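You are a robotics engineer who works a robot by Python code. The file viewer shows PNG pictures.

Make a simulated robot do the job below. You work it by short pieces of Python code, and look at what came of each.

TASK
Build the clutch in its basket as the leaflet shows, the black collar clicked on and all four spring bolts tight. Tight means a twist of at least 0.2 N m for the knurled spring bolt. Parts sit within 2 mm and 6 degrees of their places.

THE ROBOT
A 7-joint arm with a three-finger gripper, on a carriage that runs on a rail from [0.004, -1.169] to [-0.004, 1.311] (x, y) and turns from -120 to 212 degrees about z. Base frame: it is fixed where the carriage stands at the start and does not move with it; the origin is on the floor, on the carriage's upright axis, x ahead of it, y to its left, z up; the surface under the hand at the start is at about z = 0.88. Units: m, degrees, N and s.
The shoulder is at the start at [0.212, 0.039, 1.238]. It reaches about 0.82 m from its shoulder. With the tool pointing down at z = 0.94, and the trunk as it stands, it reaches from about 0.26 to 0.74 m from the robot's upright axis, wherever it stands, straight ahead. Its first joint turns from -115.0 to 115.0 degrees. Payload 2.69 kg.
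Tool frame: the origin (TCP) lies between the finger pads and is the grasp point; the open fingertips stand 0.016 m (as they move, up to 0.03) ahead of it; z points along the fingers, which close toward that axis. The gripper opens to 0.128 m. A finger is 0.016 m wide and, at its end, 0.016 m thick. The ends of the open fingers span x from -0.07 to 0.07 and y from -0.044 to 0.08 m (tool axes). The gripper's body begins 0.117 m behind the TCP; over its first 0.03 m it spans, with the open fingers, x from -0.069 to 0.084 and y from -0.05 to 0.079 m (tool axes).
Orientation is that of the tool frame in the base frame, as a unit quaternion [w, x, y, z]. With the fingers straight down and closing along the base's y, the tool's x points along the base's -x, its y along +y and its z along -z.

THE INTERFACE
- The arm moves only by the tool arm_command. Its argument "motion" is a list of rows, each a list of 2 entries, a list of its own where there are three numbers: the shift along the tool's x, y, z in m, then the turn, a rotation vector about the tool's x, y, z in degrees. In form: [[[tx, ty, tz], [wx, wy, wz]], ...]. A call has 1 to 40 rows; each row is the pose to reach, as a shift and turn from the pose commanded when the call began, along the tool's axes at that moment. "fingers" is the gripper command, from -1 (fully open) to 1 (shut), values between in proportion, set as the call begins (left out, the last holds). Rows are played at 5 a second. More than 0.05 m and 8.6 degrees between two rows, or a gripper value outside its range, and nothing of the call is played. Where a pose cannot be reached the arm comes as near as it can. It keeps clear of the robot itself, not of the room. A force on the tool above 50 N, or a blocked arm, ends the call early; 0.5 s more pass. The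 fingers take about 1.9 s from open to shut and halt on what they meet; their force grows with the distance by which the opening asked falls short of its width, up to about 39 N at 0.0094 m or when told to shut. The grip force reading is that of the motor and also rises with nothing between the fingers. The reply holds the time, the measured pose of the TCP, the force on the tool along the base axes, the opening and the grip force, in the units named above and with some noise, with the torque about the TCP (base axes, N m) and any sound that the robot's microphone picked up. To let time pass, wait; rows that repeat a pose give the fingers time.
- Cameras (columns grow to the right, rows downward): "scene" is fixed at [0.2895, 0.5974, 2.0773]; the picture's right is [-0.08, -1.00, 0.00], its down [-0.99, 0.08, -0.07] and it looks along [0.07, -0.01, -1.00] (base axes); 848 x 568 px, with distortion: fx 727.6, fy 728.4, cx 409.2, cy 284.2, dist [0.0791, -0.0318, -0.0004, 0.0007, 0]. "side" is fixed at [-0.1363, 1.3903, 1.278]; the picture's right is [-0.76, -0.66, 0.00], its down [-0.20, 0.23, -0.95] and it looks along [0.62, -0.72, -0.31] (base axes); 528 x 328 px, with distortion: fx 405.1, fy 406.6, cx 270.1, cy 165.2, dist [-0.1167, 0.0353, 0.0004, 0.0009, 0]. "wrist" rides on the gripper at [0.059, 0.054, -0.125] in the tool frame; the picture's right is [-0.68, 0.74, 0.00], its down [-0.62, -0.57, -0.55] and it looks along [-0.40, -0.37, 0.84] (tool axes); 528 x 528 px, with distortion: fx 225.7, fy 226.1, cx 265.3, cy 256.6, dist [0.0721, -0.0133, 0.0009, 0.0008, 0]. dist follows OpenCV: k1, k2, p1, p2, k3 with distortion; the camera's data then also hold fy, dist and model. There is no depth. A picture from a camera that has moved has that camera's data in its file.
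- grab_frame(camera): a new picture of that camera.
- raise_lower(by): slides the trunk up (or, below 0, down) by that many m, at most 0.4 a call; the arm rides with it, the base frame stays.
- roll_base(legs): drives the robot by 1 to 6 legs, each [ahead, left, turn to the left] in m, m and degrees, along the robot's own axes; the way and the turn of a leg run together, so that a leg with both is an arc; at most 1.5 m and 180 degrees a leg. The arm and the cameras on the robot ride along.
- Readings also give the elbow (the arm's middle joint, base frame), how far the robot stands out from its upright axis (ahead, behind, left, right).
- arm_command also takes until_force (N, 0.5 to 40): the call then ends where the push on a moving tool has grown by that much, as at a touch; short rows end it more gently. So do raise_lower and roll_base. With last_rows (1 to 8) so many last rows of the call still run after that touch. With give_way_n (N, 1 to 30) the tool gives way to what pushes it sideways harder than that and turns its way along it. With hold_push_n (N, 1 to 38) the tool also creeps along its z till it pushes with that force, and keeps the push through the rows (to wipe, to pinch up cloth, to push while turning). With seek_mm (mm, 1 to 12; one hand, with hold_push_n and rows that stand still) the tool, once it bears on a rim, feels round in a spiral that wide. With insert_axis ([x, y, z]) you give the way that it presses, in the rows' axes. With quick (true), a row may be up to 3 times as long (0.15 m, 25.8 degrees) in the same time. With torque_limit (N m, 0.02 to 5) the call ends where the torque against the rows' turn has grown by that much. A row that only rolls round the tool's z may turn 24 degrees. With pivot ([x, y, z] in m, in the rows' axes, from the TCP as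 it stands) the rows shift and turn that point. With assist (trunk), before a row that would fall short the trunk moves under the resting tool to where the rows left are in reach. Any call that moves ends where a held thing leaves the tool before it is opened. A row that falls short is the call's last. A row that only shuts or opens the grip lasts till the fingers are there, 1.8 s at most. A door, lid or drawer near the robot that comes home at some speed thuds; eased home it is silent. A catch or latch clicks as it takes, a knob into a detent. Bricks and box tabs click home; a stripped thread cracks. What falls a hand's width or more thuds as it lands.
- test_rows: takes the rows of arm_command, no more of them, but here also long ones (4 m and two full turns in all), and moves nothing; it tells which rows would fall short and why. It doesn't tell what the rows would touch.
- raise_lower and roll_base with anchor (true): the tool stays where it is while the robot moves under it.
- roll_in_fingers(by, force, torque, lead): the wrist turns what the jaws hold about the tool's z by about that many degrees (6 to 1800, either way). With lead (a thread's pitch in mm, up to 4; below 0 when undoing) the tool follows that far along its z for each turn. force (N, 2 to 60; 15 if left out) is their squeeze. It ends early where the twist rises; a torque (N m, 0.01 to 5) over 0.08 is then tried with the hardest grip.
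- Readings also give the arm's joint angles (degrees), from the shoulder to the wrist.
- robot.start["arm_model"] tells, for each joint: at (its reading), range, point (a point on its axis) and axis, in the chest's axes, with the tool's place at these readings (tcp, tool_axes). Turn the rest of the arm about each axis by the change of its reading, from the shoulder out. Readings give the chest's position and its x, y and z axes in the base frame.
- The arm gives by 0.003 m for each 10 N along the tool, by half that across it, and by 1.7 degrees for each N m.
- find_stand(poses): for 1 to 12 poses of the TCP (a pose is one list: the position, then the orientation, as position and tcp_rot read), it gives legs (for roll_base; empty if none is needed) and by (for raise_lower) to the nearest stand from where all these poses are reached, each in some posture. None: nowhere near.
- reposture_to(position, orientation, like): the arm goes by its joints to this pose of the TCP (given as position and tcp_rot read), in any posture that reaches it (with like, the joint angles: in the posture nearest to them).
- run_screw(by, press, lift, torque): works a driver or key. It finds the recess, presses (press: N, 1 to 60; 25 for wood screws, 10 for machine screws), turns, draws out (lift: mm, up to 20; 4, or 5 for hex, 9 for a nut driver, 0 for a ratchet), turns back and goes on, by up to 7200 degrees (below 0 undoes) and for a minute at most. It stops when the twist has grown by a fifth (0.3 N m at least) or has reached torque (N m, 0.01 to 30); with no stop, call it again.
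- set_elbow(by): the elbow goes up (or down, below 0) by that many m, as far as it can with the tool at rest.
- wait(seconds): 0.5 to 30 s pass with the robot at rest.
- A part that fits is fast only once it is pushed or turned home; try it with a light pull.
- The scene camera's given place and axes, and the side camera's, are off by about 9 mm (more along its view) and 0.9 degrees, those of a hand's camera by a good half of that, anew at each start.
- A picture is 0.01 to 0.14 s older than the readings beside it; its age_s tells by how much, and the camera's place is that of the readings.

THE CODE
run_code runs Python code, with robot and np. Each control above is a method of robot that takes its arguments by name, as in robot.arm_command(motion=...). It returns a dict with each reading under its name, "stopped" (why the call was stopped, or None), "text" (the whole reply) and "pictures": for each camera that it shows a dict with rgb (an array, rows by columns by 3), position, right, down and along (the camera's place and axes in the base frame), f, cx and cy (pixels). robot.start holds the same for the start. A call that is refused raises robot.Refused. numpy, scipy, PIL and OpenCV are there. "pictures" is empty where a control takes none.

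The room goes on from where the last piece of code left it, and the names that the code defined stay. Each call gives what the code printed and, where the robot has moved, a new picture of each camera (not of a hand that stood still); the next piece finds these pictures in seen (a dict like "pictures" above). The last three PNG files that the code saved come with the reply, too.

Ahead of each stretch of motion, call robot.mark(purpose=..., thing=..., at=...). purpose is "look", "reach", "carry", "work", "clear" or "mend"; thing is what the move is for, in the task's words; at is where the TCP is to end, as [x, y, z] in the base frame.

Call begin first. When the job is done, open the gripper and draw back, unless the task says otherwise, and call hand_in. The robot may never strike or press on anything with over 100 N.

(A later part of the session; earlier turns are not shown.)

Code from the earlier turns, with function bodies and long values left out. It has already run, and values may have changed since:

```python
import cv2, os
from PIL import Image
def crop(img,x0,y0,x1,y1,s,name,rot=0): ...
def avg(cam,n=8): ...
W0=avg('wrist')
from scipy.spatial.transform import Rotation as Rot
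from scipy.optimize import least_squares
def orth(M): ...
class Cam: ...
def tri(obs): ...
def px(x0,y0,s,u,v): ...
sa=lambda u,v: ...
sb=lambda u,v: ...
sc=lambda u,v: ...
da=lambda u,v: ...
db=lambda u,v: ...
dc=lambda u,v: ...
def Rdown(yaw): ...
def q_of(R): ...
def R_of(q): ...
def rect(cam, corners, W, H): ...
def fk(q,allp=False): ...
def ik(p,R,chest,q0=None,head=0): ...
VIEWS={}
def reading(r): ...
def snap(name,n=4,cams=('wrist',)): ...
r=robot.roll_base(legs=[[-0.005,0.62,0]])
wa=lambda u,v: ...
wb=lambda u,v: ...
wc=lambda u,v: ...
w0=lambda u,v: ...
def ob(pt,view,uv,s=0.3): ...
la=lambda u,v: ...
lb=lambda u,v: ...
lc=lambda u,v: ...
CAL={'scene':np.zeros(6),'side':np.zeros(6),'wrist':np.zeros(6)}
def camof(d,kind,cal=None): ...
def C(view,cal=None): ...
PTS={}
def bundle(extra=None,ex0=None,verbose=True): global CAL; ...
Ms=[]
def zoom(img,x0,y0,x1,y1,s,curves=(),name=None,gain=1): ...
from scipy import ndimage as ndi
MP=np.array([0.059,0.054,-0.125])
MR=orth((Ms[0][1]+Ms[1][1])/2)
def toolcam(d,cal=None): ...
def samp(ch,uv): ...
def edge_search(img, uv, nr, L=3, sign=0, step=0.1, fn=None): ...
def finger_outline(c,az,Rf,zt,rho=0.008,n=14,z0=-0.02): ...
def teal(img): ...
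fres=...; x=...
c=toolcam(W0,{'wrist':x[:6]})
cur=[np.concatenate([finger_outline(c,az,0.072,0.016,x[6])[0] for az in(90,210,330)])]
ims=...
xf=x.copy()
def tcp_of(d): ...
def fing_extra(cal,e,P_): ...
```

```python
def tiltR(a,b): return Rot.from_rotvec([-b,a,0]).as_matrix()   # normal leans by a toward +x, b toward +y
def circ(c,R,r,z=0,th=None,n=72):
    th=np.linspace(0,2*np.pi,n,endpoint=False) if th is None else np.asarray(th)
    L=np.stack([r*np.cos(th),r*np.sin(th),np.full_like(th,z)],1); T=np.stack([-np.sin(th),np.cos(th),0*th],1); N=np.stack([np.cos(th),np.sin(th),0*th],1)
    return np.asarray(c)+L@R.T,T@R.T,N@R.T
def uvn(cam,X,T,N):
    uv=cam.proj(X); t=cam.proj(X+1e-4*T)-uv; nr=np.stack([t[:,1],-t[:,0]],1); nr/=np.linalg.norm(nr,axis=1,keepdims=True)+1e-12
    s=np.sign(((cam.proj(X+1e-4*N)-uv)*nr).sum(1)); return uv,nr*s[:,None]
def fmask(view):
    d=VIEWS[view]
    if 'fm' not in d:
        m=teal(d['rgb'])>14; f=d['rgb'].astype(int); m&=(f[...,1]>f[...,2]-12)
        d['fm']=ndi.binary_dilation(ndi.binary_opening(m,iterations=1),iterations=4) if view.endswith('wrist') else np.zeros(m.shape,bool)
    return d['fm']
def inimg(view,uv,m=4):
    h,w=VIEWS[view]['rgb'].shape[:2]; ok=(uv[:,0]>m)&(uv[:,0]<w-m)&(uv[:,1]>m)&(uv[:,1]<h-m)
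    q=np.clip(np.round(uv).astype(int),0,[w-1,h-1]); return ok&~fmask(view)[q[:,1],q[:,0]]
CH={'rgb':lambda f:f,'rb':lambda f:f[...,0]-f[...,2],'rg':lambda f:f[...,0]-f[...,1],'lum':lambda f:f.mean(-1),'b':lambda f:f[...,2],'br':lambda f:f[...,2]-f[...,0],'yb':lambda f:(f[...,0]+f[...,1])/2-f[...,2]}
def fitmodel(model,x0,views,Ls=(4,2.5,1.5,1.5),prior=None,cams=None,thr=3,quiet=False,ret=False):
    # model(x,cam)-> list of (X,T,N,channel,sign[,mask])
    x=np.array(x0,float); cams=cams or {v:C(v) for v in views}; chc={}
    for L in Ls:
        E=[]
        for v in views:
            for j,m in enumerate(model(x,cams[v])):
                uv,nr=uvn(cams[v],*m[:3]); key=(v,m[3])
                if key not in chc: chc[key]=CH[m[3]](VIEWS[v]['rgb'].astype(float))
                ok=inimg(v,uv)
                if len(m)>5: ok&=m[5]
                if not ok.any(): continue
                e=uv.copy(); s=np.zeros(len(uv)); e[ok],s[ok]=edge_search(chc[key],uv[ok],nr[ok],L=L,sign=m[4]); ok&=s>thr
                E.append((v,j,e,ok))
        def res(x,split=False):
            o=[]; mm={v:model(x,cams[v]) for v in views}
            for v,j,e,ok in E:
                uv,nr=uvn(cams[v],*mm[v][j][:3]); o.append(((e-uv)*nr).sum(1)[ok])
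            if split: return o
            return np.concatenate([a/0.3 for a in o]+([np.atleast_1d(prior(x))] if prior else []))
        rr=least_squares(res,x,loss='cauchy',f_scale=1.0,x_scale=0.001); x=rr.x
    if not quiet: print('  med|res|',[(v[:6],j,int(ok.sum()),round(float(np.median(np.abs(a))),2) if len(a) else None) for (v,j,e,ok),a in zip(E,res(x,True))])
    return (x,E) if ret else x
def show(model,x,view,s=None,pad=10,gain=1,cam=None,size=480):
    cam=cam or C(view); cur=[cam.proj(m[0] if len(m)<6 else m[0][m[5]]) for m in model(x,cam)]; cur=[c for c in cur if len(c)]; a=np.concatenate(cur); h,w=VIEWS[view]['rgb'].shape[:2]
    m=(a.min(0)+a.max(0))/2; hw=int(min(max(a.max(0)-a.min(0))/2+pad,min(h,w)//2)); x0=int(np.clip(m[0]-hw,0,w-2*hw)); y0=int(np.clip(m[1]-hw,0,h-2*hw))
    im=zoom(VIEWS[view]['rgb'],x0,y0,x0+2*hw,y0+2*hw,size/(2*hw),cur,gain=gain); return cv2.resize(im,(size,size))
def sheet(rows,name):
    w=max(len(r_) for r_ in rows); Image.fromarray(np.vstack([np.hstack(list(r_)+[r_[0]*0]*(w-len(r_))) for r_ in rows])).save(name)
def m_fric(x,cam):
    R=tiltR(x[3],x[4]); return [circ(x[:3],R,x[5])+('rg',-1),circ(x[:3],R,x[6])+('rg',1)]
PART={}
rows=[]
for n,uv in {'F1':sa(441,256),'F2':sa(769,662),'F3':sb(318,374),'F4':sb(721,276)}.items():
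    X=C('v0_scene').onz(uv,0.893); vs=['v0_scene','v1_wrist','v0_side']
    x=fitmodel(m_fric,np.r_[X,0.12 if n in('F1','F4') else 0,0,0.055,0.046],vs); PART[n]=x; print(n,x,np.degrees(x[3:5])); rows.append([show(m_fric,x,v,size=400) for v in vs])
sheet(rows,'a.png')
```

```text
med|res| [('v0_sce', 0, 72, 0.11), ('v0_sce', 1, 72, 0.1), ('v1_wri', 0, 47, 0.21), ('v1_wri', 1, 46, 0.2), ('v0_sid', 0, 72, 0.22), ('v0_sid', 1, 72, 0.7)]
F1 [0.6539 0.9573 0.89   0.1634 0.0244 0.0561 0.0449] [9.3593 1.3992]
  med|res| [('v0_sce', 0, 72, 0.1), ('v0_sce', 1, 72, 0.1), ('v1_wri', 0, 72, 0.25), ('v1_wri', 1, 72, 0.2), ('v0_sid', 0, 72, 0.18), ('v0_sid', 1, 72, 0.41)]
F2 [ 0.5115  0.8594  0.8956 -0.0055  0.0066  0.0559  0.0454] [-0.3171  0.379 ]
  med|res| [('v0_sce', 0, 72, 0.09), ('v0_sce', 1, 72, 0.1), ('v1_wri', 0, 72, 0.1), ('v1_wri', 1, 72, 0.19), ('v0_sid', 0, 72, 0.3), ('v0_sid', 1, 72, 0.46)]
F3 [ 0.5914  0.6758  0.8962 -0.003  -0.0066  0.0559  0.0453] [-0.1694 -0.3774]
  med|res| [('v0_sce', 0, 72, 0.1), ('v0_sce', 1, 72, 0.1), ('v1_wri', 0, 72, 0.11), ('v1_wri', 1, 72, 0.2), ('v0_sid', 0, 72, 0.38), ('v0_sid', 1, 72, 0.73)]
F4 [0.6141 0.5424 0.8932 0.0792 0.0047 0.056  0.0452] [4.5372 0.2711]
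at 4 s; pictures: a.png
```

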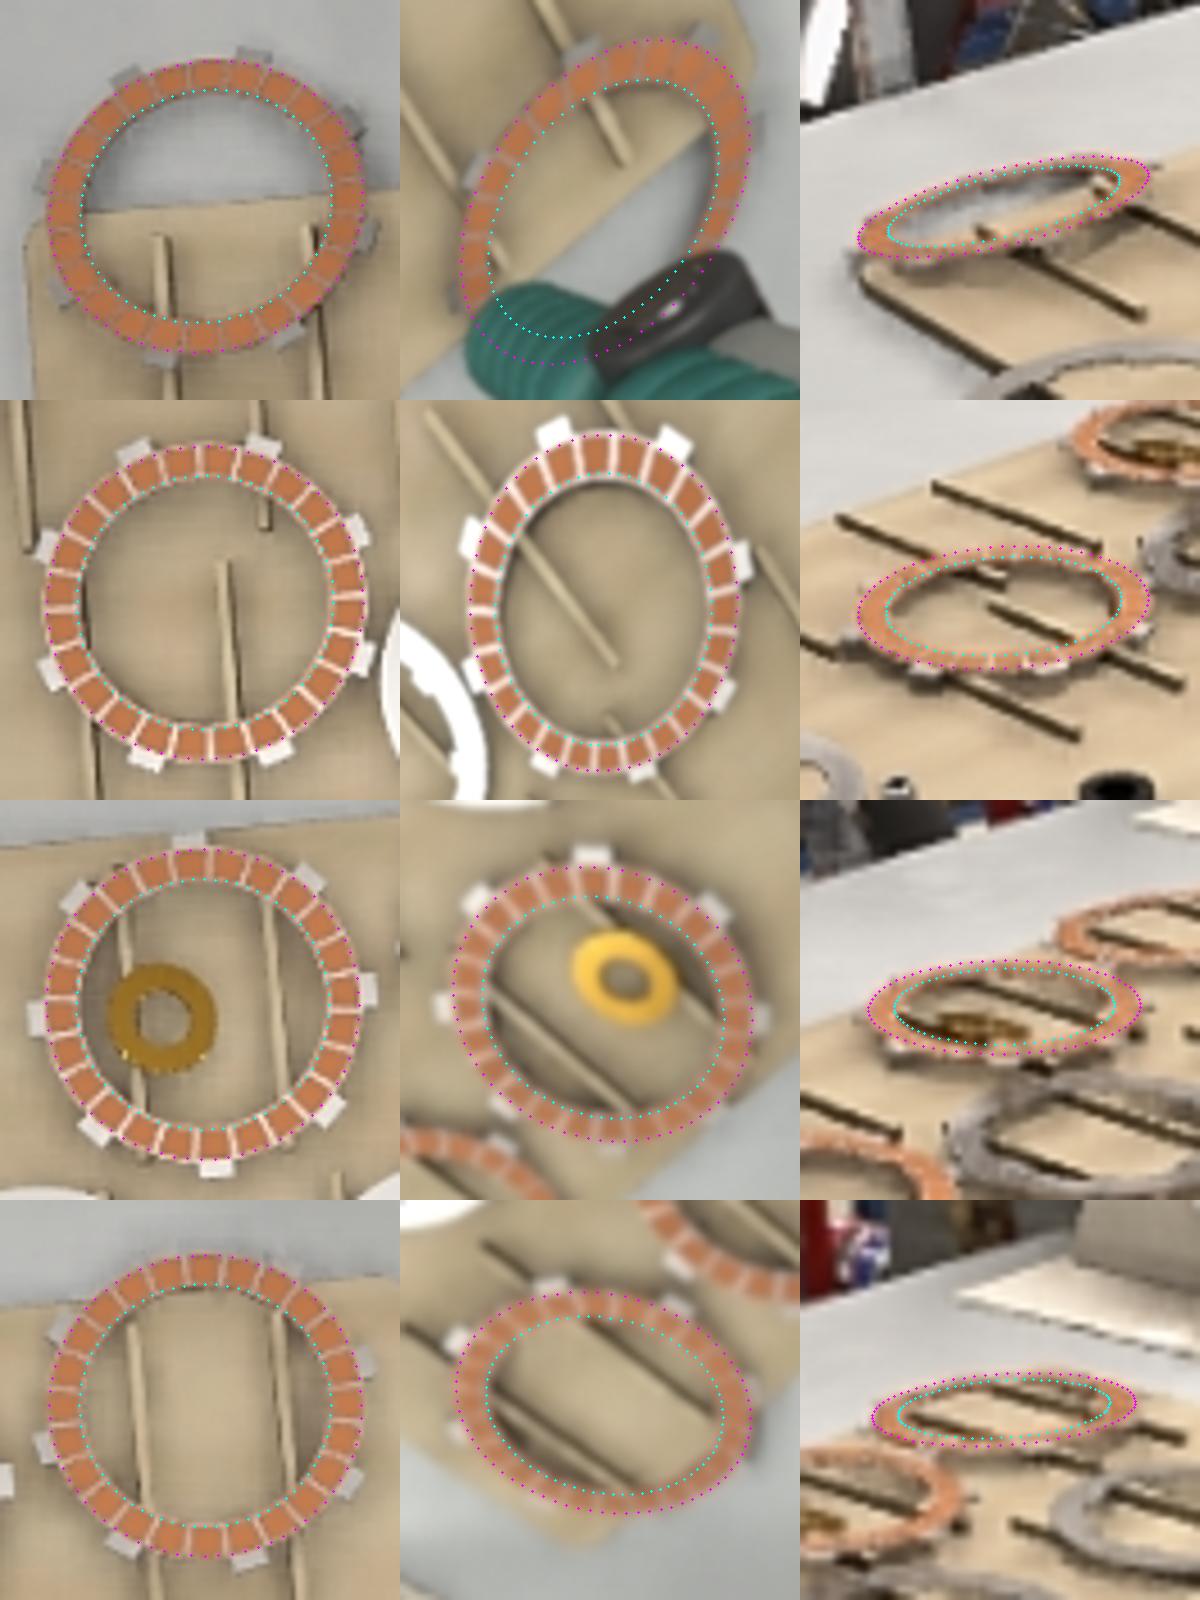

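```python
def far_side(c,R,X,cam,lim=0.0):  # points on the rim whose outward normal faces away from the camera
    N=X-np.asarray(c); N=N-np.outer(N@R[:,2],R[:,2]); N/=np.linalg.norm(N,axis=1,keepdims=True); V=cam.p-X; V/=np.linalg.norm(V,axis=1,keepdims=True); return (N*V).sum(1)<lim
def disc_sil(c,R,r,t,cam,ch,sg,inner=False,n=72):
    # silhouette of a disc (top centre c, thickness t): top rim on the far side, bottom rim on the near side
    a=circ(c,R,r,0,n=n); b=circ(c,R,r,-t,n=n); f=far_side(c,R,a[0],cam)
    if inner: f=~f
    return (np.where(f[:,None],a[0],b[0]),a[1],a[2],ch,sg)
def m_steel(x,cam):
    R=tiltR(x[3],x[4]); a=circ(x[:3],R,x[5]); f=far_side(x[:3],R,a[0],cam,0.15)
    return [a+('rgb',0,f if abs(cam.fx-405)<1 else f|True)]
def m_wash(x,cam):
    R=tiltR(x[3],x[4]); return [disc_sil(x[:3],R,x[5],x[7],cam,'rb',-1,n=48),disc_sil(x[:3],R,x[6],x[7],cam,'rb',1,True,n=32)]
def m_red(x,cam):
    R=tiltR(x[3],x[4]); return [disc_sil(x[:3],R,x[5],x[6],cam,'rg',-1)]
rows=[]
for n,uv in {'S1':sa(281,800),'S2':sa(1138,749),'S3':sb(604,718)}.items():
    X=C('v0_scene').onz(uv,0.893 if n!='S1' else 0.888); vs=['v0_scene','v1_wrist','v0_side']
    x=fitmodel(m_steel,np.r_[X,0,0.1 if n=='S1' else 0,0.056],vs,Ls=(2.5,2,1.5,1.5)); PART[n]=x; print(n,x,np.degrees(x[3:5])); rows.append([show(m_steel,x,v,size=400) for v in vs])
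x=fitmodel(m_wash,np.r_[PTS['washer'],0,-0.15,0.0195,0.01,0.002],vs,Ls=(2,1.5,1.5,1),prior=lambda x:[(x[7]-0.003)/0.001]); PART['washer']=x; print(x,np.degrees(x[3:5])); rows.append([show(m_wash,x,v,size=400) for v in vs])
sheet(rows,'a.png')
x=fitmodel(m_red,np.r_[0.354,0.8185,0.891,0,0,0.056,0.004],vs,Ls=(3,1.5,1.5,1)); PART['red']=x; print(x,np.degrees(x[3:5]))
zoom(VIEWS['v0_wrist']['rgb'],150,0,320,170,7,name='b.png',gain=0.9)
zoom(VIEWS['v0_side']['rgb'],335,130,400,175,20,name='c.png');
```

```text
med|res| [('v0_sce', 0, 72, 0.11), ('v1_wri', 0, 20, 0.22), ('v0_sid', 0, 42, 0.12)]
S1 [ 0.4809  1.0216  0.8877  0.0034 -0.0011  0.0564] [ 0.1976 -0.0622]
  med|res| [('v0_sce', 0, 72, 0.1), ('v1_wri', 0, 72, 0.1), ('v0_sid', 0, 41, 0.49)]
S2 [0.4741 0.7433 0.8952 0.0056 0.007  0.0567] [0.3196 0.4014]
  med|res| [('v0_sce', 0, 72, 0.1), ('v1_wri', 0, 58, 0.1), ('v0_sid', 0, 40, 0.4)]
S3 [0.4718 0.5923 0.895  0.0108 0.0034 0.0567] [0.6184 0.1947]
  med|res| [('v0_sce', 0, 48, 0.02), ('v0_sce', 1, 32, 0.11), ('v1_wri', 0, 48, 0.09), ('v1_wri', 1, 32, 0.11), ('v0_sid', 0, 32, 0.17), ('v0_sid', 1, 15, 0.21)]
[ 0.5882  0.6906  0.8946  0.0529 -0.2929  0.0195  0.0106  0.0029] [  3.033  -16.7831]
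  med|res| [('v0_sce', 0, 72, 0.05), ('v1_wri', 0, 39, 0.1), ('v0_sid', 0, 72, 0.08)]
[0.3538 0.8187 0.8897 0.0017 0.0063 0.0562 0.0022] [0.0989 0.359 ]
at 4 s; pictures: a.png, b.png, c.png
```

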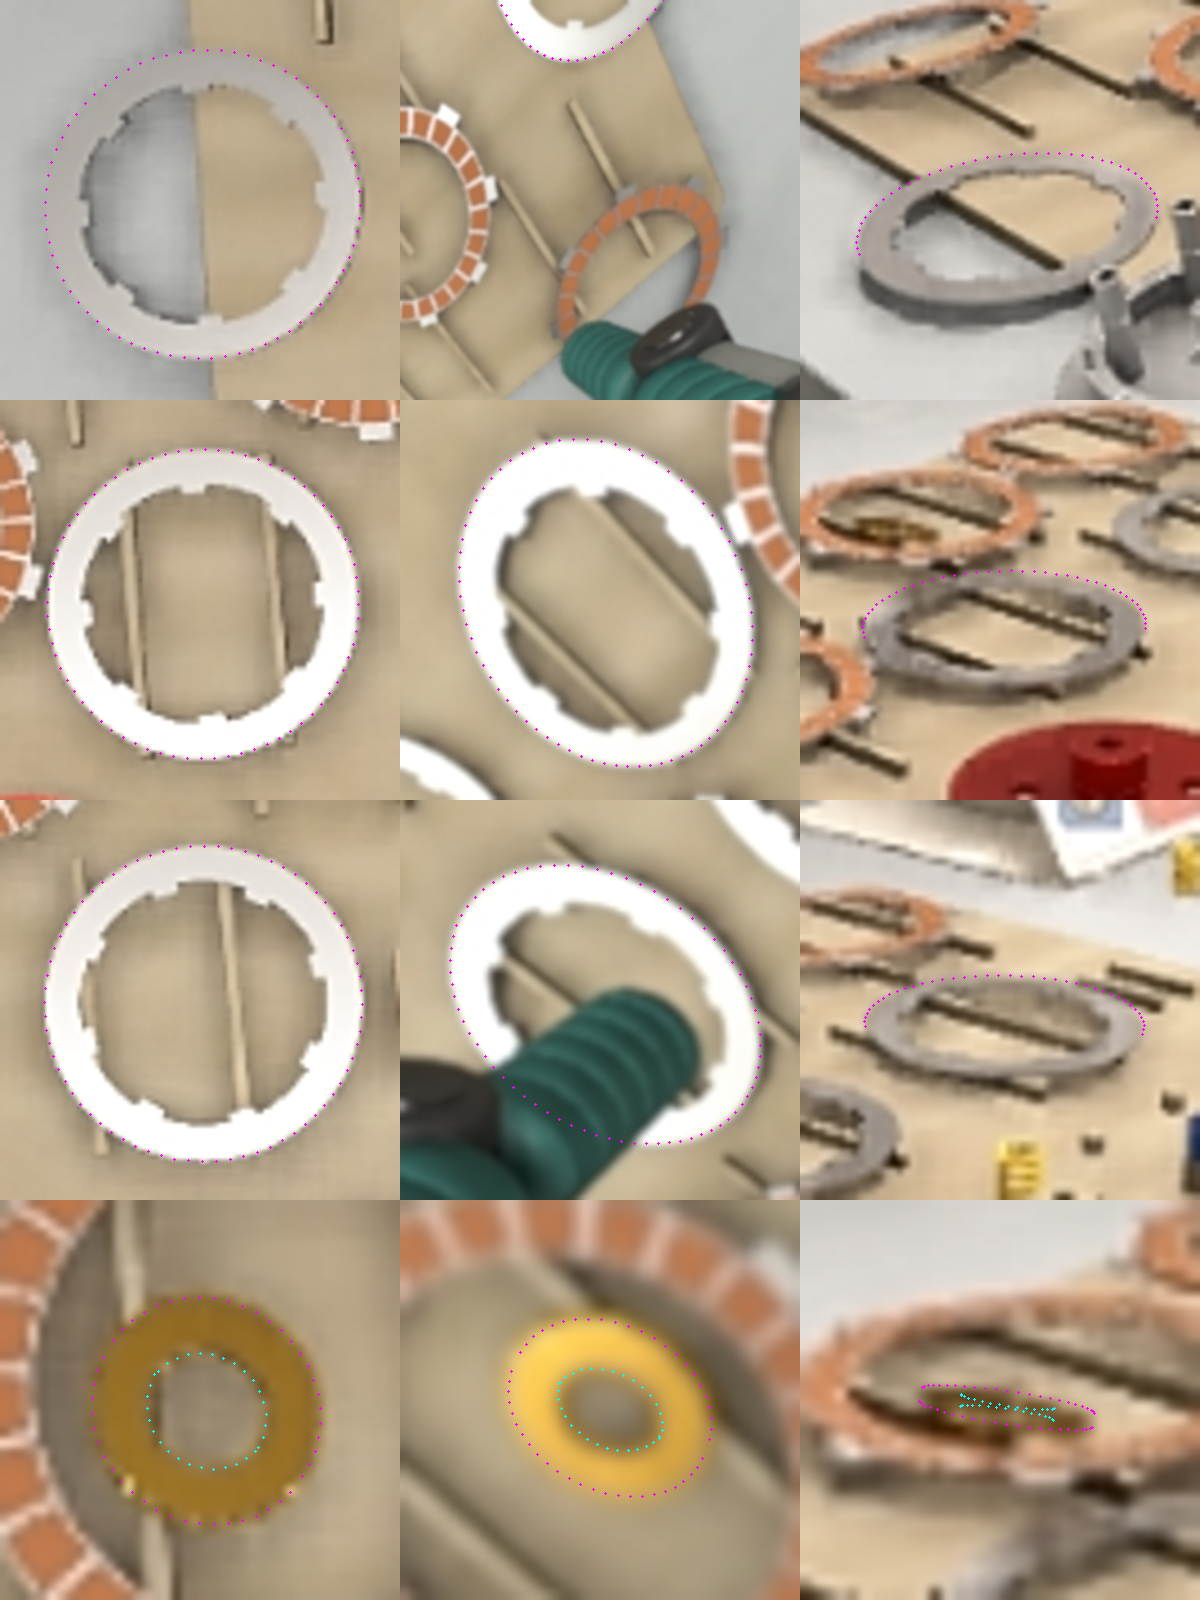

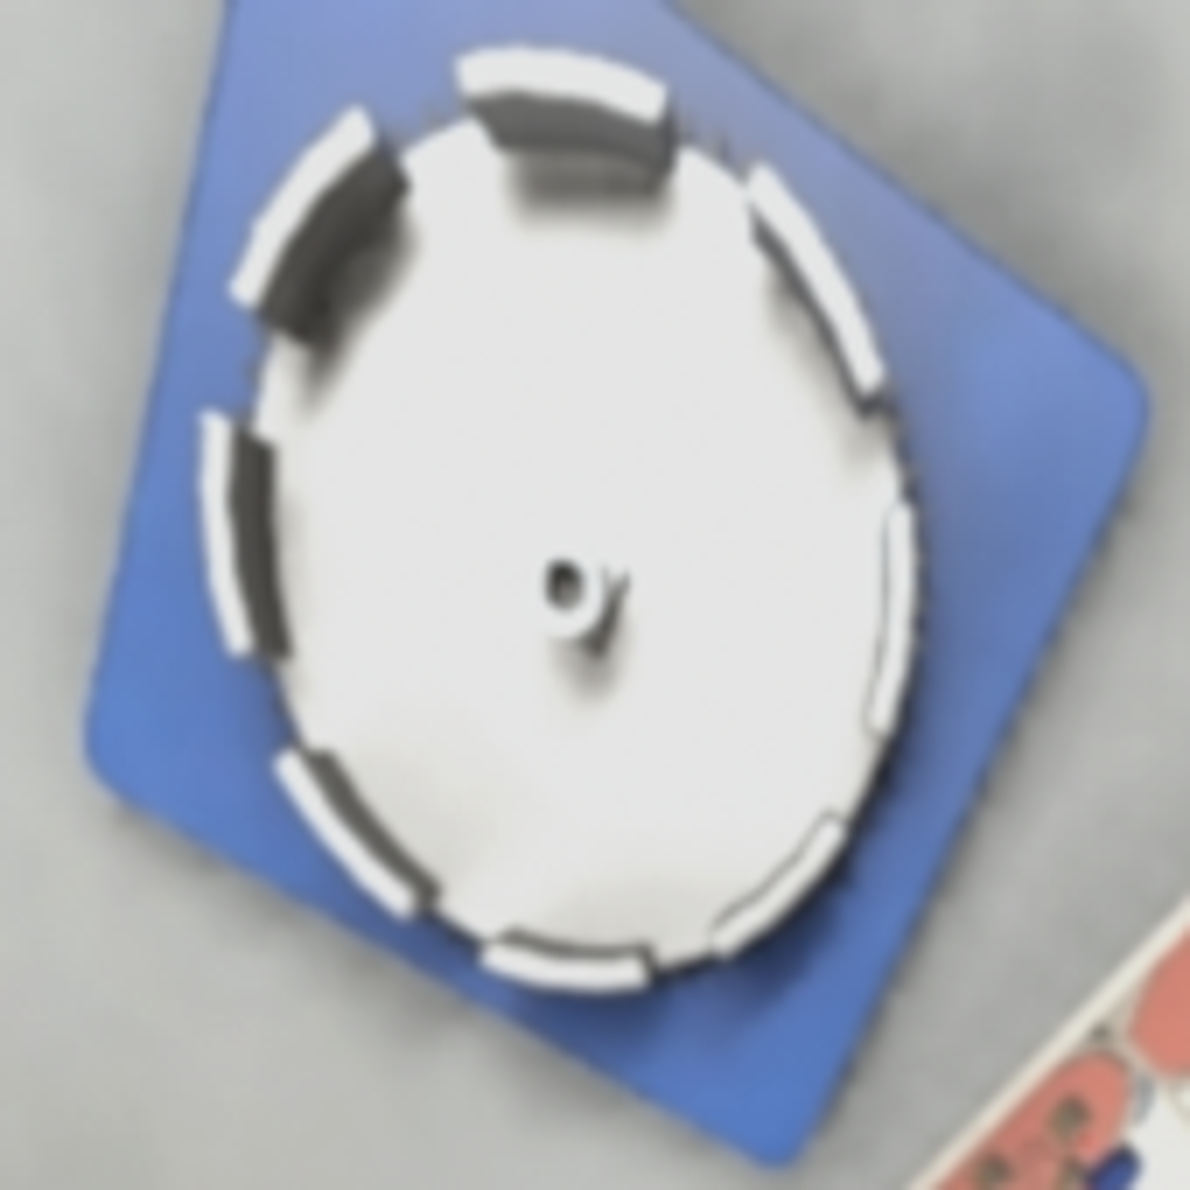

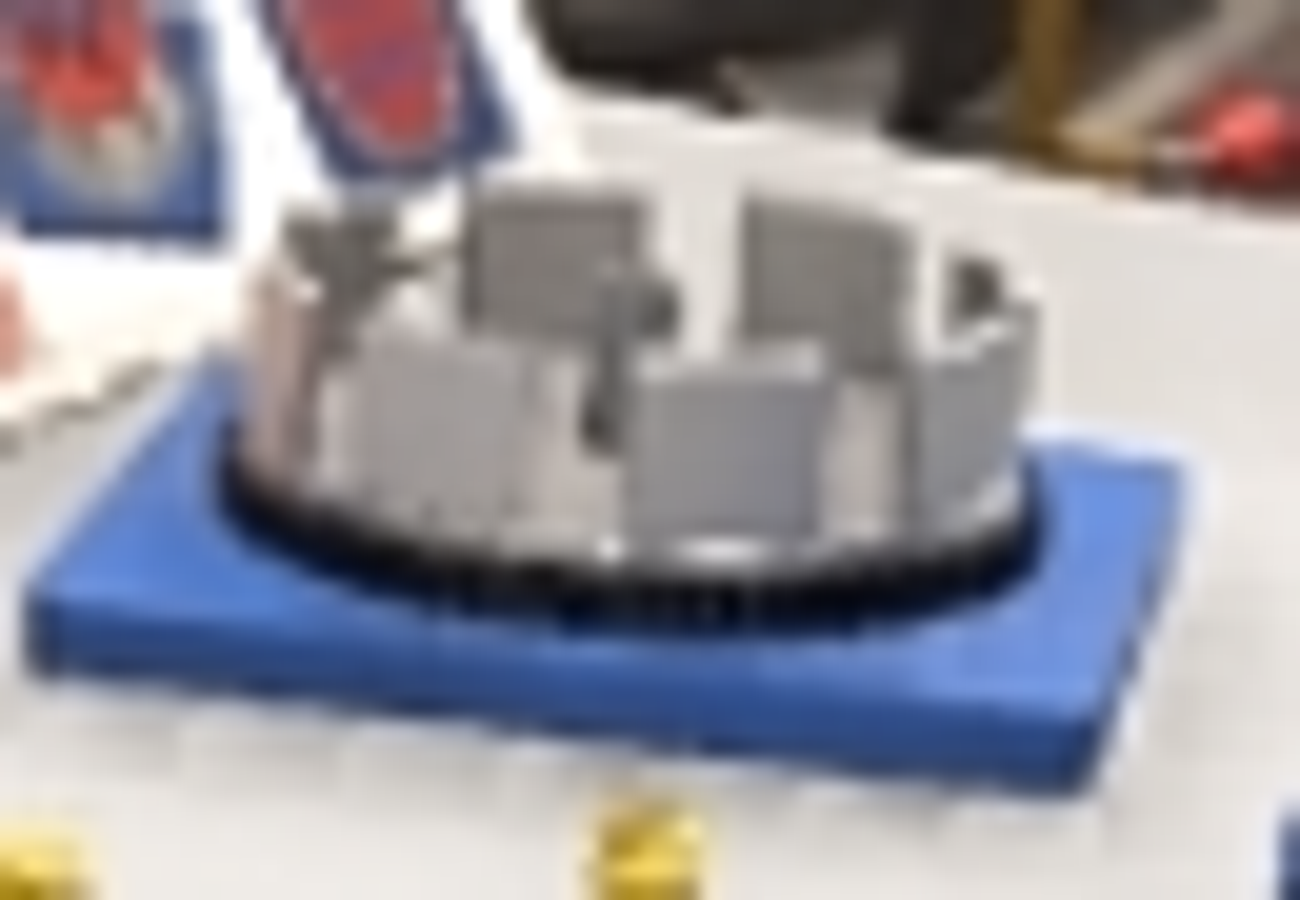

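```python
from scipy.spatial.transform import Slerp
LOG=[]; ST={}
def upd(r,tag=''):
    ST['r']=r
    d=r['pictures'].get('wrist') if r.get('pictures') else None
    if d is None: d=robot.grab_frame(camera='wrist')['pictures']['wrist']
    ST['p'],ST['R']=tcp_of(d); ST['pm']=np.array(r['position']); ST['Rm']=R_of(r['tcp_rot'])
    LOG.append((tag,reading(r),ST['p'].copy(),ST['R'].copy()))
def yawtilt(R):
    n=-R[:,2]; a,b=np.arctan2(n[0],n[2]),np.arctan2(n[1],n[2]); Y=tiltR(a,b).T@R
    return np.degrees([np.arctan2(-Y[1,0],-Y[0,0]),a,b])
def rep(r,tag=''):
    print(tag,'t',r['time'],'pos',np.array(r['position']),'cam-tcp',ST['p'],'yaw/tilt',np.round(yawtilt(ST['R']),2),'F',r['contact_force'],'M',r['moment'],'w',r['width'],'ff',r['finger_force'],'stop:',r['stopped'])
    std=('time','position','tcp_rot','contact_force','moment','width','finger_force','joint angles','elbow','trunk travel','robot x','stands out','chest')
    ex=[l for l in r['text'].split('\n') if not l.startswith(std)]
    if ex: print('   ',ex)
def OR(yaw,a=0,b=0): return tiltR(np.radians(a),np.radians(b))@Rdown(yaw)
def fcmd(w): return float(np.clip(1-2*w/0.128,-1,1))
def path_rows(p0,R0,wps,v=0.22,w=38,blend=0.05,nmin=1,acc=0.5,vend=None):
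    Ps=[np.array(p0)]+[np.array(p,float) for p,_ in wps]; Rs=[R0]+[R for _,R in wps]
    # dense path with rounded corners
    seg=[np.linalg.norm(Ps[i+1]-Ps[i]) for i in range(len(Ps)-1)]; n=len(seg); sl=Slerp(np.arange(n+1),Rot.from_matrix(np.array(Rs)))
    lin=lambda u:(lambda i:Ps[i]+(Ps[i+1]-Ps[i])*(u-i))(min(int(u),n-1))
    U=np.linspace(0,n,200*n+1); Pd=np.array([lin(u) for u in U])
    for i in range(1,n):
        bl=blend[i-1] if np.ndim(blend) else blend
        ba=min(bl/max(seg[i-1],1e-6),0.5); bb=min(bl/max(seg[i],1e-6),0.5); A_,B_=lin(i-ba),lin(i+bb)
        for k in np.where((U>i-ba)&(U<i+bb))[0]:
            t=(U[k]-i+ba)/ba/2 if U[k]<i else 0.5+(U[k]-i)/bb/2; Pd[k]=(1-t)**2*A_+2*t*(1-t)*Ps[i]+t*t*B_
    Rd=sl(U); ds=np.maximum(np.linalg.norm(np.diff(Pd,axis=0),axis=1),np.degrees((Rd[1:]*Rd[:-1].inv()).magnitude())*v/w)+1e-9
    S=np.r_[0,np.cumsum(ds)]; Sm=(S[1:]+S[:-1])/2
    vv=np.minimum(v,np.minimum(np.sqrt(2*acc*Sm+1e-4),np.sqrt(2*acc*(S[-1]-Sm)+1e-4))); Tt=np.r_[0,np.cumsum(ds/vv)]
    N=max(int(np.ceil(Tt[-1]/0.2)),nmin); tt=np.linspace(0,Tt[-1],N+1)[1:]
    uu=np.clip(np.interp(tt,Tt,U),0,n); PP=np.stack([np.interp(tt,Tt,Pd[:,k]) for k in range(3)],1); RR=sl(uu).as_matrix()
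    return [[(R0.T@(p-p0)).tolist(),np.degrees(Rot.from_matrix(R0.T@R).as_rotvec()).tolist()] for p,R in zip(PP,RR)]
def go(wps,width=None,v=0.22,w=38,blend=0.05,nmin=1,acc=0.5,test=False,tag='',base=None,hold=0,**kw):
    p0,R0=base if base is not None else (ST['p'],ST['R'])
    rows=path_rows(p0,R0,wps,v,w,blend,nmin,acc); rows+= [rows[-1]]*hold
    if test:
        t=robot.test_rows(motion=rows); print(len(rows),t['text']); return t
    if width is not None: kw['fingers']=fcmd(width)
    r=robot.arm_command(motion=rows,**kw); upd(r,tag); rep(r,tag); ST['goal']=wps[-1]
    print('    err mm',np.round((ST['p']-wps[-1][0])*1000,1),'deg',np.round(np.degrees(Rot.from_matrix(ST['R']@wps[-1][1].T).as_rotvec()),2),'q',r['joint angles'])
    return r
upd(r,'roll')
Rw=OR(0,0,-13); wc_=PART['washer'][:3]
ph=wc_-Rw[:,2]*(0.03+0.05)
go([(ph+[0,0.02,0.06],OR(0,0,-9)),(ph,Rw)],test=True)
robot.mark(purpose='reach',thing='brass washer',at=ph.tolist())
r=go([(ph+[0,0.01,0.06],OR(0,0,-9)),(ph,Rw)],width=0.048)
v=snap('v2',6,('wrist','side'))
```

```text
8 every row is in reach
 t 5.9 pos [0.5868 0.6715 0.9724] cam-tcp [0.5874 0.6713 0.9718] yaw/tilt [ -0.08   0.24 -13.05] F [0.0, 0.1, -1.2] M [-0.03, 0.02, 0.03] w 0.048 ff 0.1 stop: None
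    ["joints allow a turn about the tool's z of: [210.0, -150.0]"]
    err mm [-0.8 -1.3 -0.8] deg [ 0.05  0.25 -0.05] q [4.6, -4.1, 46.2, 104.7, 15.4, 37.3, -31.7]
at 6 s; pictures: scene, wrist, side
```

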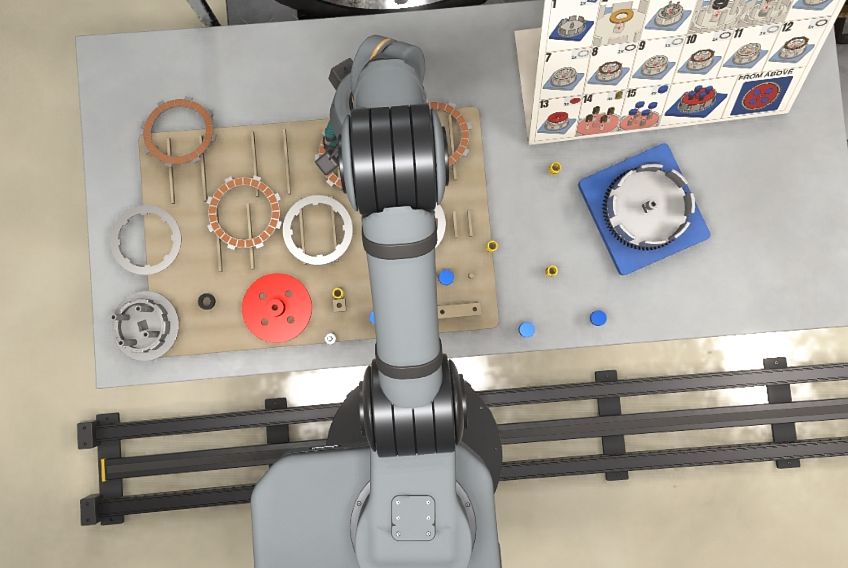

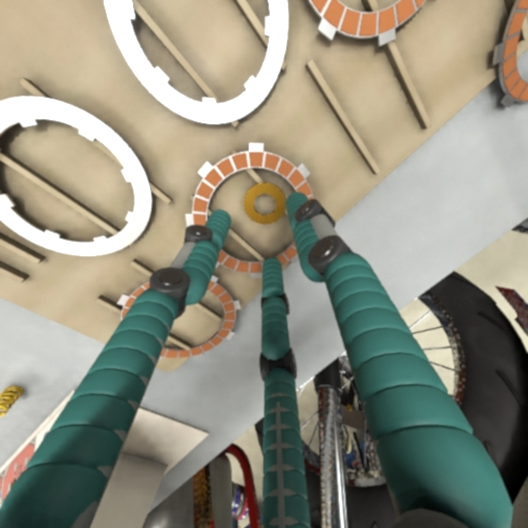

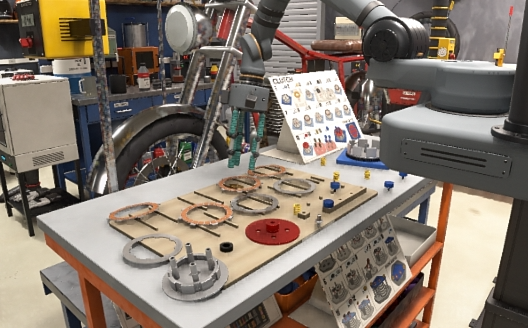

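```python
def fit_fingers(view,width,zt0=0.03,free=False,plot=None):
    d=VIEWS[view]; c=toolcam(d); x=np.array([zt0,width/2+0.008,0,0]); T_=teal(d['rgb'])
    def outl(x,az):
        c2=Cam(d,c.p-[x[2],x[3],0],c.R); return finger_outline(c2,az,x[1],x[0],0.0076,z0=-0.016)
    for L in(4,2.5,2):
        E=[(az,)+edge_search(T_,*outl(x,az),L=L,sign=-1) for az in(90,210,330)]
        def res(x):
            o=[]
            for az,e,s in E:
                uv,nr=outl(x,az); o.append(((e-uv)*nr).sum(1)[s>4]/0.3)
            return np.concatenate(o+[x[2:]/(0.01 if free else 1e-5)])
        x=least_squares(res,x,loss='cauchy',x_scale=0.001).x
    print('fingers: tip z %.4f width %.4f off'%(x[0],2*(x[1]-0.008)),x[2:],'med',np.median(abs(res(x)))*.3)
    if plot:
        cur=np.concatenate([outl(x,az)[0] for az in(90,210,330)]); a=cur.min(0).astype(int)-15; b=cur.max(0).astype(int)+15
        zoom(d['rgb'],a[0],a[1],b[0],b[1],int(1100/max(b-a)),[cur],name=plot)
    return x
fit_fingers('v2_wrist',0.048); fit_fingers('v2_wrist',0.048,free=True,plot='a.png')
# landmarks in this view
zoom(VIEWS['v2_wrist']['rgb'],180,130,330,280,8,name='b.png')
for n,m in(('F3',m_fric),('F4',m_fric),('F2',m_fric),('S2',m_steel),('S3',m_steel)):
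    x=fitmodel(m,PART[n],['v2_wrist'],prior=lambda x:np.r_[(x[5:]-PART[n][5:])/1e-5,(x[3:5]-PART[n][3:5])/0.005],quiet=True); print(n,(x-PART[n])[:3]*1000,np.degrees(x[3:5]))
x=fitmodel(m_wash,PART['washer'],['v0_scene','v1_wrist','v0_side','v2_wrist'],Ls=(2,1.5,1.5,1),prior=lambda x:[(x[7]-0.003)/0.001]); print(x,np.degrees(x[3:5]))
```

```text
fingers: tip z 0.0303 width 0.0481 off [ 0.     -0.0003] med 0.20169258748801255
fingers: tip z 0.0276 width 0.0471 off [0.0009 0.0006] med 0.1823747924248719
F3 [-1.9165  0.31   -0.049 ] [-0.2605 -0.329 ]
F4 [-2.1085  0.4067 -0.1773] [4.5712 0.3974]
F2 [-2.0576 -3.4667  6.8202] [1.3   0.405]
S2 [-1.5294  0.369  -0.2869] [0.0819 0.2298]
S3 [-1.8452  0.2777 -0.5656] [-0.0288  0.3497]
  med|res| [('v0_sce', 0, 48, 0.24), ('v0_sce', 1, 32, 0.22), ('v1_wri', 0, 48, 0.11), ('v1_wri', 1, 32, 0.19), ('v0_sid', 0, 30, 0.13), ('v0_sid', 1, 15, 0.2), ('v2_wri', 0, 42, 0.22), ('v2_wri', 1, 32, 0.2)]
[ 0.5873  0.6907  0.8949  0.0857 -0.3041  0.0195  0.0108  0.003 ] [  4.9104 -17.424 ]
at 6 s; pictures: a.png, b.png
```

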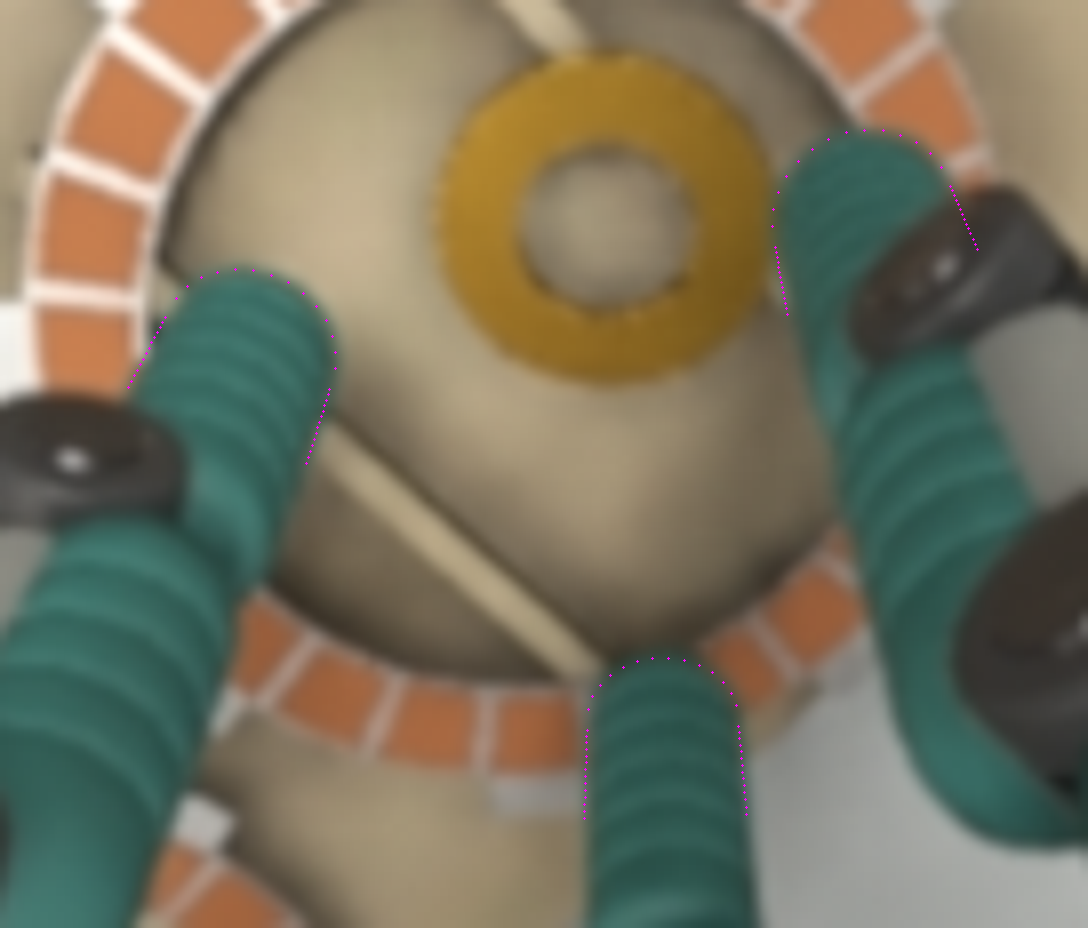

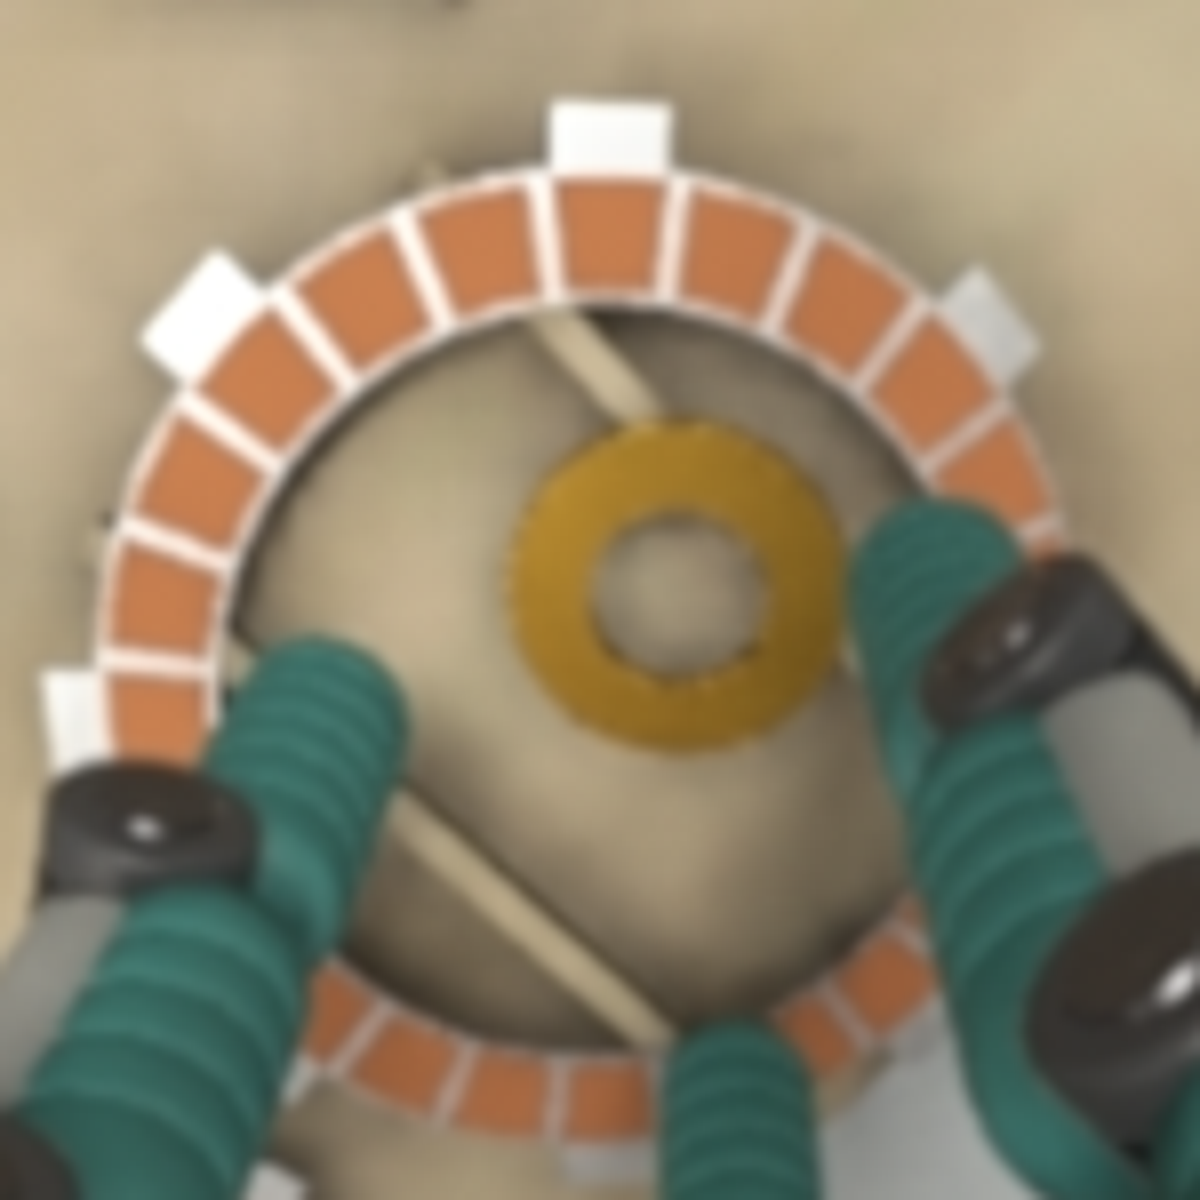

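```python
def C(view,cal=None):
    d=VIEWS[view]; c=camof(d,view.split('_')[-1],cal)
    if 'dx' in d: c=shiftcam(c,d['dx'],d['piv'])
    return c
def shiftcam(c,dx,piv):
    Q=Rot.from_rotvec(dx[3:]).as_matrix(); return Cam(c.d,piv+Q@(c.p-piv)+dx[:3],Q@c.R)
def tcp_view(view):
    d=VIEWS[view]; p,R=tcp_of(d)
    if 'dx' in d: return p+d['dx'][:3],Rot.from_rotvec(d['dx'][3:]).as_matrix()@R
    return p,R
def localize(view,items,Ls=(4,2.5,1.5),sp=0.002,sr=0.25,thr=3):
    d=VIEWS[view]; d.pop('dx',None); c0=C(view); piv=tcp_of(d)[0]; dx=np.zeros(6); chc={}
    for L in Ls:
        c=shiftcam(c0,dx,piv); E=[]
        for model,x in items:
            for m in model(x,c):
                uv,nr=uvn(c,*m[:3]); ok=inimg(view,uv)&((m[0]-c.p)@c.R[:,2]>0.05)
                if len(m)>5: ok&=m[5]
                if not ok.any(): continue
                if m[3] not in chc: chc[m[3]]=CH[m[3]](d['rgb'].astype(float))
                e,s=edge_search(chc[m[3]],uv[ok],nr[ok],L=L,sign=m[4]); g=s>thr; E.append((m[0][ok][g],e[g],nr[ok][g]))
        X=np.concatenate([a[0] for a in E]); e=np.concatenate([a[1] for a in E]); nr=np.concatenate([a[2] for a in E])
        f=lambda y:np.r_[((e-shiftcam(c0,y,piv).proj(X))*nr).sum(1)/0.5,y[:3]/sp*2,y[3:]/np.radians(sr)*2]
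        dx=least_squares(f,dx,loss='cauchy',f_scale=1,x_scale=0.001).x
    d['dx']=dx; d['piv']=piv; print('loc',view,'mm',np.round(dx[:3]*1000,2),'deg',np.round(np.degrees(dx[3:]),2),'n',len(X),'med',round(float(np.median(abs(f(dx))))*.5,2))
localize('v2_wrist',[(m_fric,PART[n]) for n in('F2','F3','F4')]+[(m_steel,PART[n]) for n in('S2','S3')])
for vs in(['v0_scene','v1_wrist','v0_side','v2_wrist'],['v0_scene','v1_wrist','v2_wrist']):
    x=fitmodel(m_wash,PART['washer'],vs,Ls=(2,1.5,1.5,1),prior=lambda x:[(x[7]-0.003)/0.001]); print(x,np.degrees(x[3:5]))
sheet([[show(m_wash,x,v,size=400) for v in ['v0_scene','v1_wrist','v0_side','v2_wrist']]],'a.png')
print(tcp_view('v2_wrist')[0],ph,yawtilt(tcp_view('v2_wrist')[1]))
c=C('v2_wrist'); print(c.onz(np.array([px(180,130,8,560,325),px(180,130,8,635,410),px(180,130,8,405,808),px(180,130,8,660,1035)]),0.8928))
```

```text
loc v2_wrist mm [ 1.7  -0.21  0.28] deg [-0.03 -0.03  0.08] n 285 med 0.2
  med|res| [('v0_sce', 0, 48, 0.09), ('v0_sce', 1, 32, 0.09), ('v1_wri', 0, 48, 0.02), ('v1_wri', 1, 32, 0.09), ('v0_sid', 0, 32, 0.17), ('v0_sid', 1, 15, 0.31), ('v2_wri', 0, 43, 0.09), ('v2_wri', 1, 32, 0.11)]
[ 0.5881  0.6907  0.8943  0.0353 -0.2833  0.0195  0.0106  0.0023] [  2.0246 -16.233 ]
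  med|res| [('v0_sce', 0, 48, 0.01), ('v0_sce', 1, 32, 0.01), ('v1_wri', 0, 48, 0.01), ('v1_wri', 1, 32, 0.11), ('v2_wri', 0, 43, 0.09), ('v2_wri', 1, 32, 0.09)]
[ 0.588   0.6908  0.8943  0.0088 -0.2654  0.0195  0.0105  0.0017] [  0.5032 -15.2057]
[0.5891 0.6711 0.9721] [0.5882 0.6726 0.9726] [  0.0026   0.2224 -13.0253]
[[0.5582 0.7018 0.8928]
 [0.57   0.7016 0.8928]
 [0.5828 0.6506 0.8928]
 [0.627  0.6507 0.8928]]
at 6 s; pictures: a.png
```

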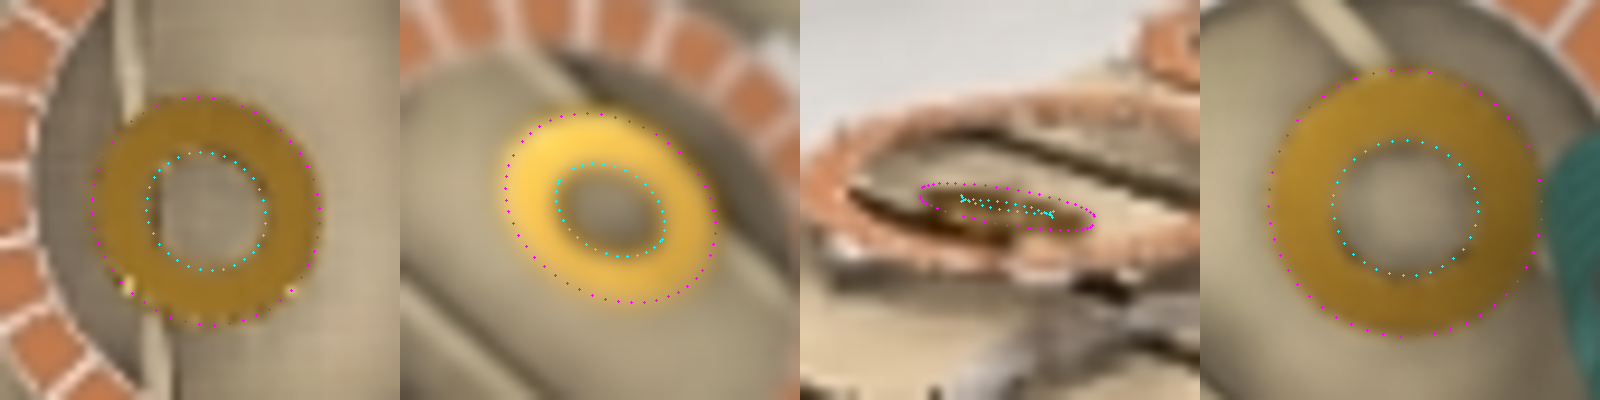

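```python
def setbase(view): ST['p'],ST['R']=tcp_view(view)
def rel_rows(poses,base=None):
    p0,R0=base if base is not None else (ST['p'],ST['R'])
    return [[(R0.T@(np.array(p)-p0)).tolist(),np.degrees(Rot.from_matrix(R0.T@R).as_rotvec()).tolist()] for p,R in poses]
def touch(p,R,pre=0.002,over=0.003,step=0.0005,f=2.5,via=(),d=None,tag='touch',**kw):
    d=R[:,2] if d is None else np.array(d,float); p=np.array(p)
    rows=path_rows(ST['p'],ST['R'],list(via)+[(p-d*pre,R)],v=0.05,acc=0.1)
    rows+=rel_rows([(p+d*s,R) for s in np.arange(-pre+step,over+1e-6,step)])
    r=robot.arm_command(motion=rows,until_force=f,**kw); upd(r,tag); rep(r,tag); print('    past nominal mm %.1f'%(1000*(ST['p']-p)@d),' lateral',np.round(1000*((ST['p']-p)-d*((ST['p']-p)@d)),1)); return r
PART['washer']=np.array([0.588,0.6908,0.8943,0.01,-0.27,0.0195,0.0105,0.0022])
setbase('v2_wrist'); Rw=OR(0,0,-12.5); n=-Rw[:,2]
cm=PART['washer'][:3]-n*0.001
# tip-plane centre on the washer's axis so that the low fingers' outer edge is on the board
tipc=cm+n*((0.886+0.024*np.sin(np.radians(12.5))-cm[2])/n[2]); pg=tipc+n*0.0303; print(tipc,pg)
robot.mark(purpose='reach',thing='brass washer',at=pg.tolist())
r=touch(pg,Rw)
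v=snap('v3',6,('wrist','side'))
localize('v3_wrist',[(m_fric,PART[n]) for n in('F2','F3','F4')]+[(m_steel,PART[n]) for n in('S2','S3')]); print(tcp_view('v3_wrist')[0]-pg)
zoom(VIEWS['v3_wrist']['rgb'],180,160,350,330,7,name='a.png'); zoom(VIEWS['v3_side']['rgb'],205,150,275,200,16,name='b.png');
```

```text
[0.588  0.6915 0.8912] [0.588  0.6849 0.9208]
touch t 9.1 pos [0.586  0.6859 0.9237] cam-tcp [0.5845 0.6862 0.9238] yaw/tilt [  0.04  -0.13 -12.49] F [0.1, 0.0, -0.1] M [0.01, 0.0, 0.0] w 0.048 ff 0.0 stop: stopped in row 10: the force on the tool changed by as much as was asked; the commanded pose now lies on the row's line, as far along as the tool got
    ["joints allow a turn about the tool's z of: [210.0, -150.0]", "stopped in row 10: the force on the tool changed by as much as was asked; the commanded pose now lies on the row's line, as far along as the tool got"]
    past nominal mm -2.7  lateral [-3.5  1.9  0.4]
loc v3_wrist mm [ 1.94 -0.67 -0.37] deg [ 0.11 -0.18  0.03] n 242 med 0.19
[-0.0015  0.0006  0.0027]
at 9 s; pictures: scene, wrist, side, a.png, b.png
```

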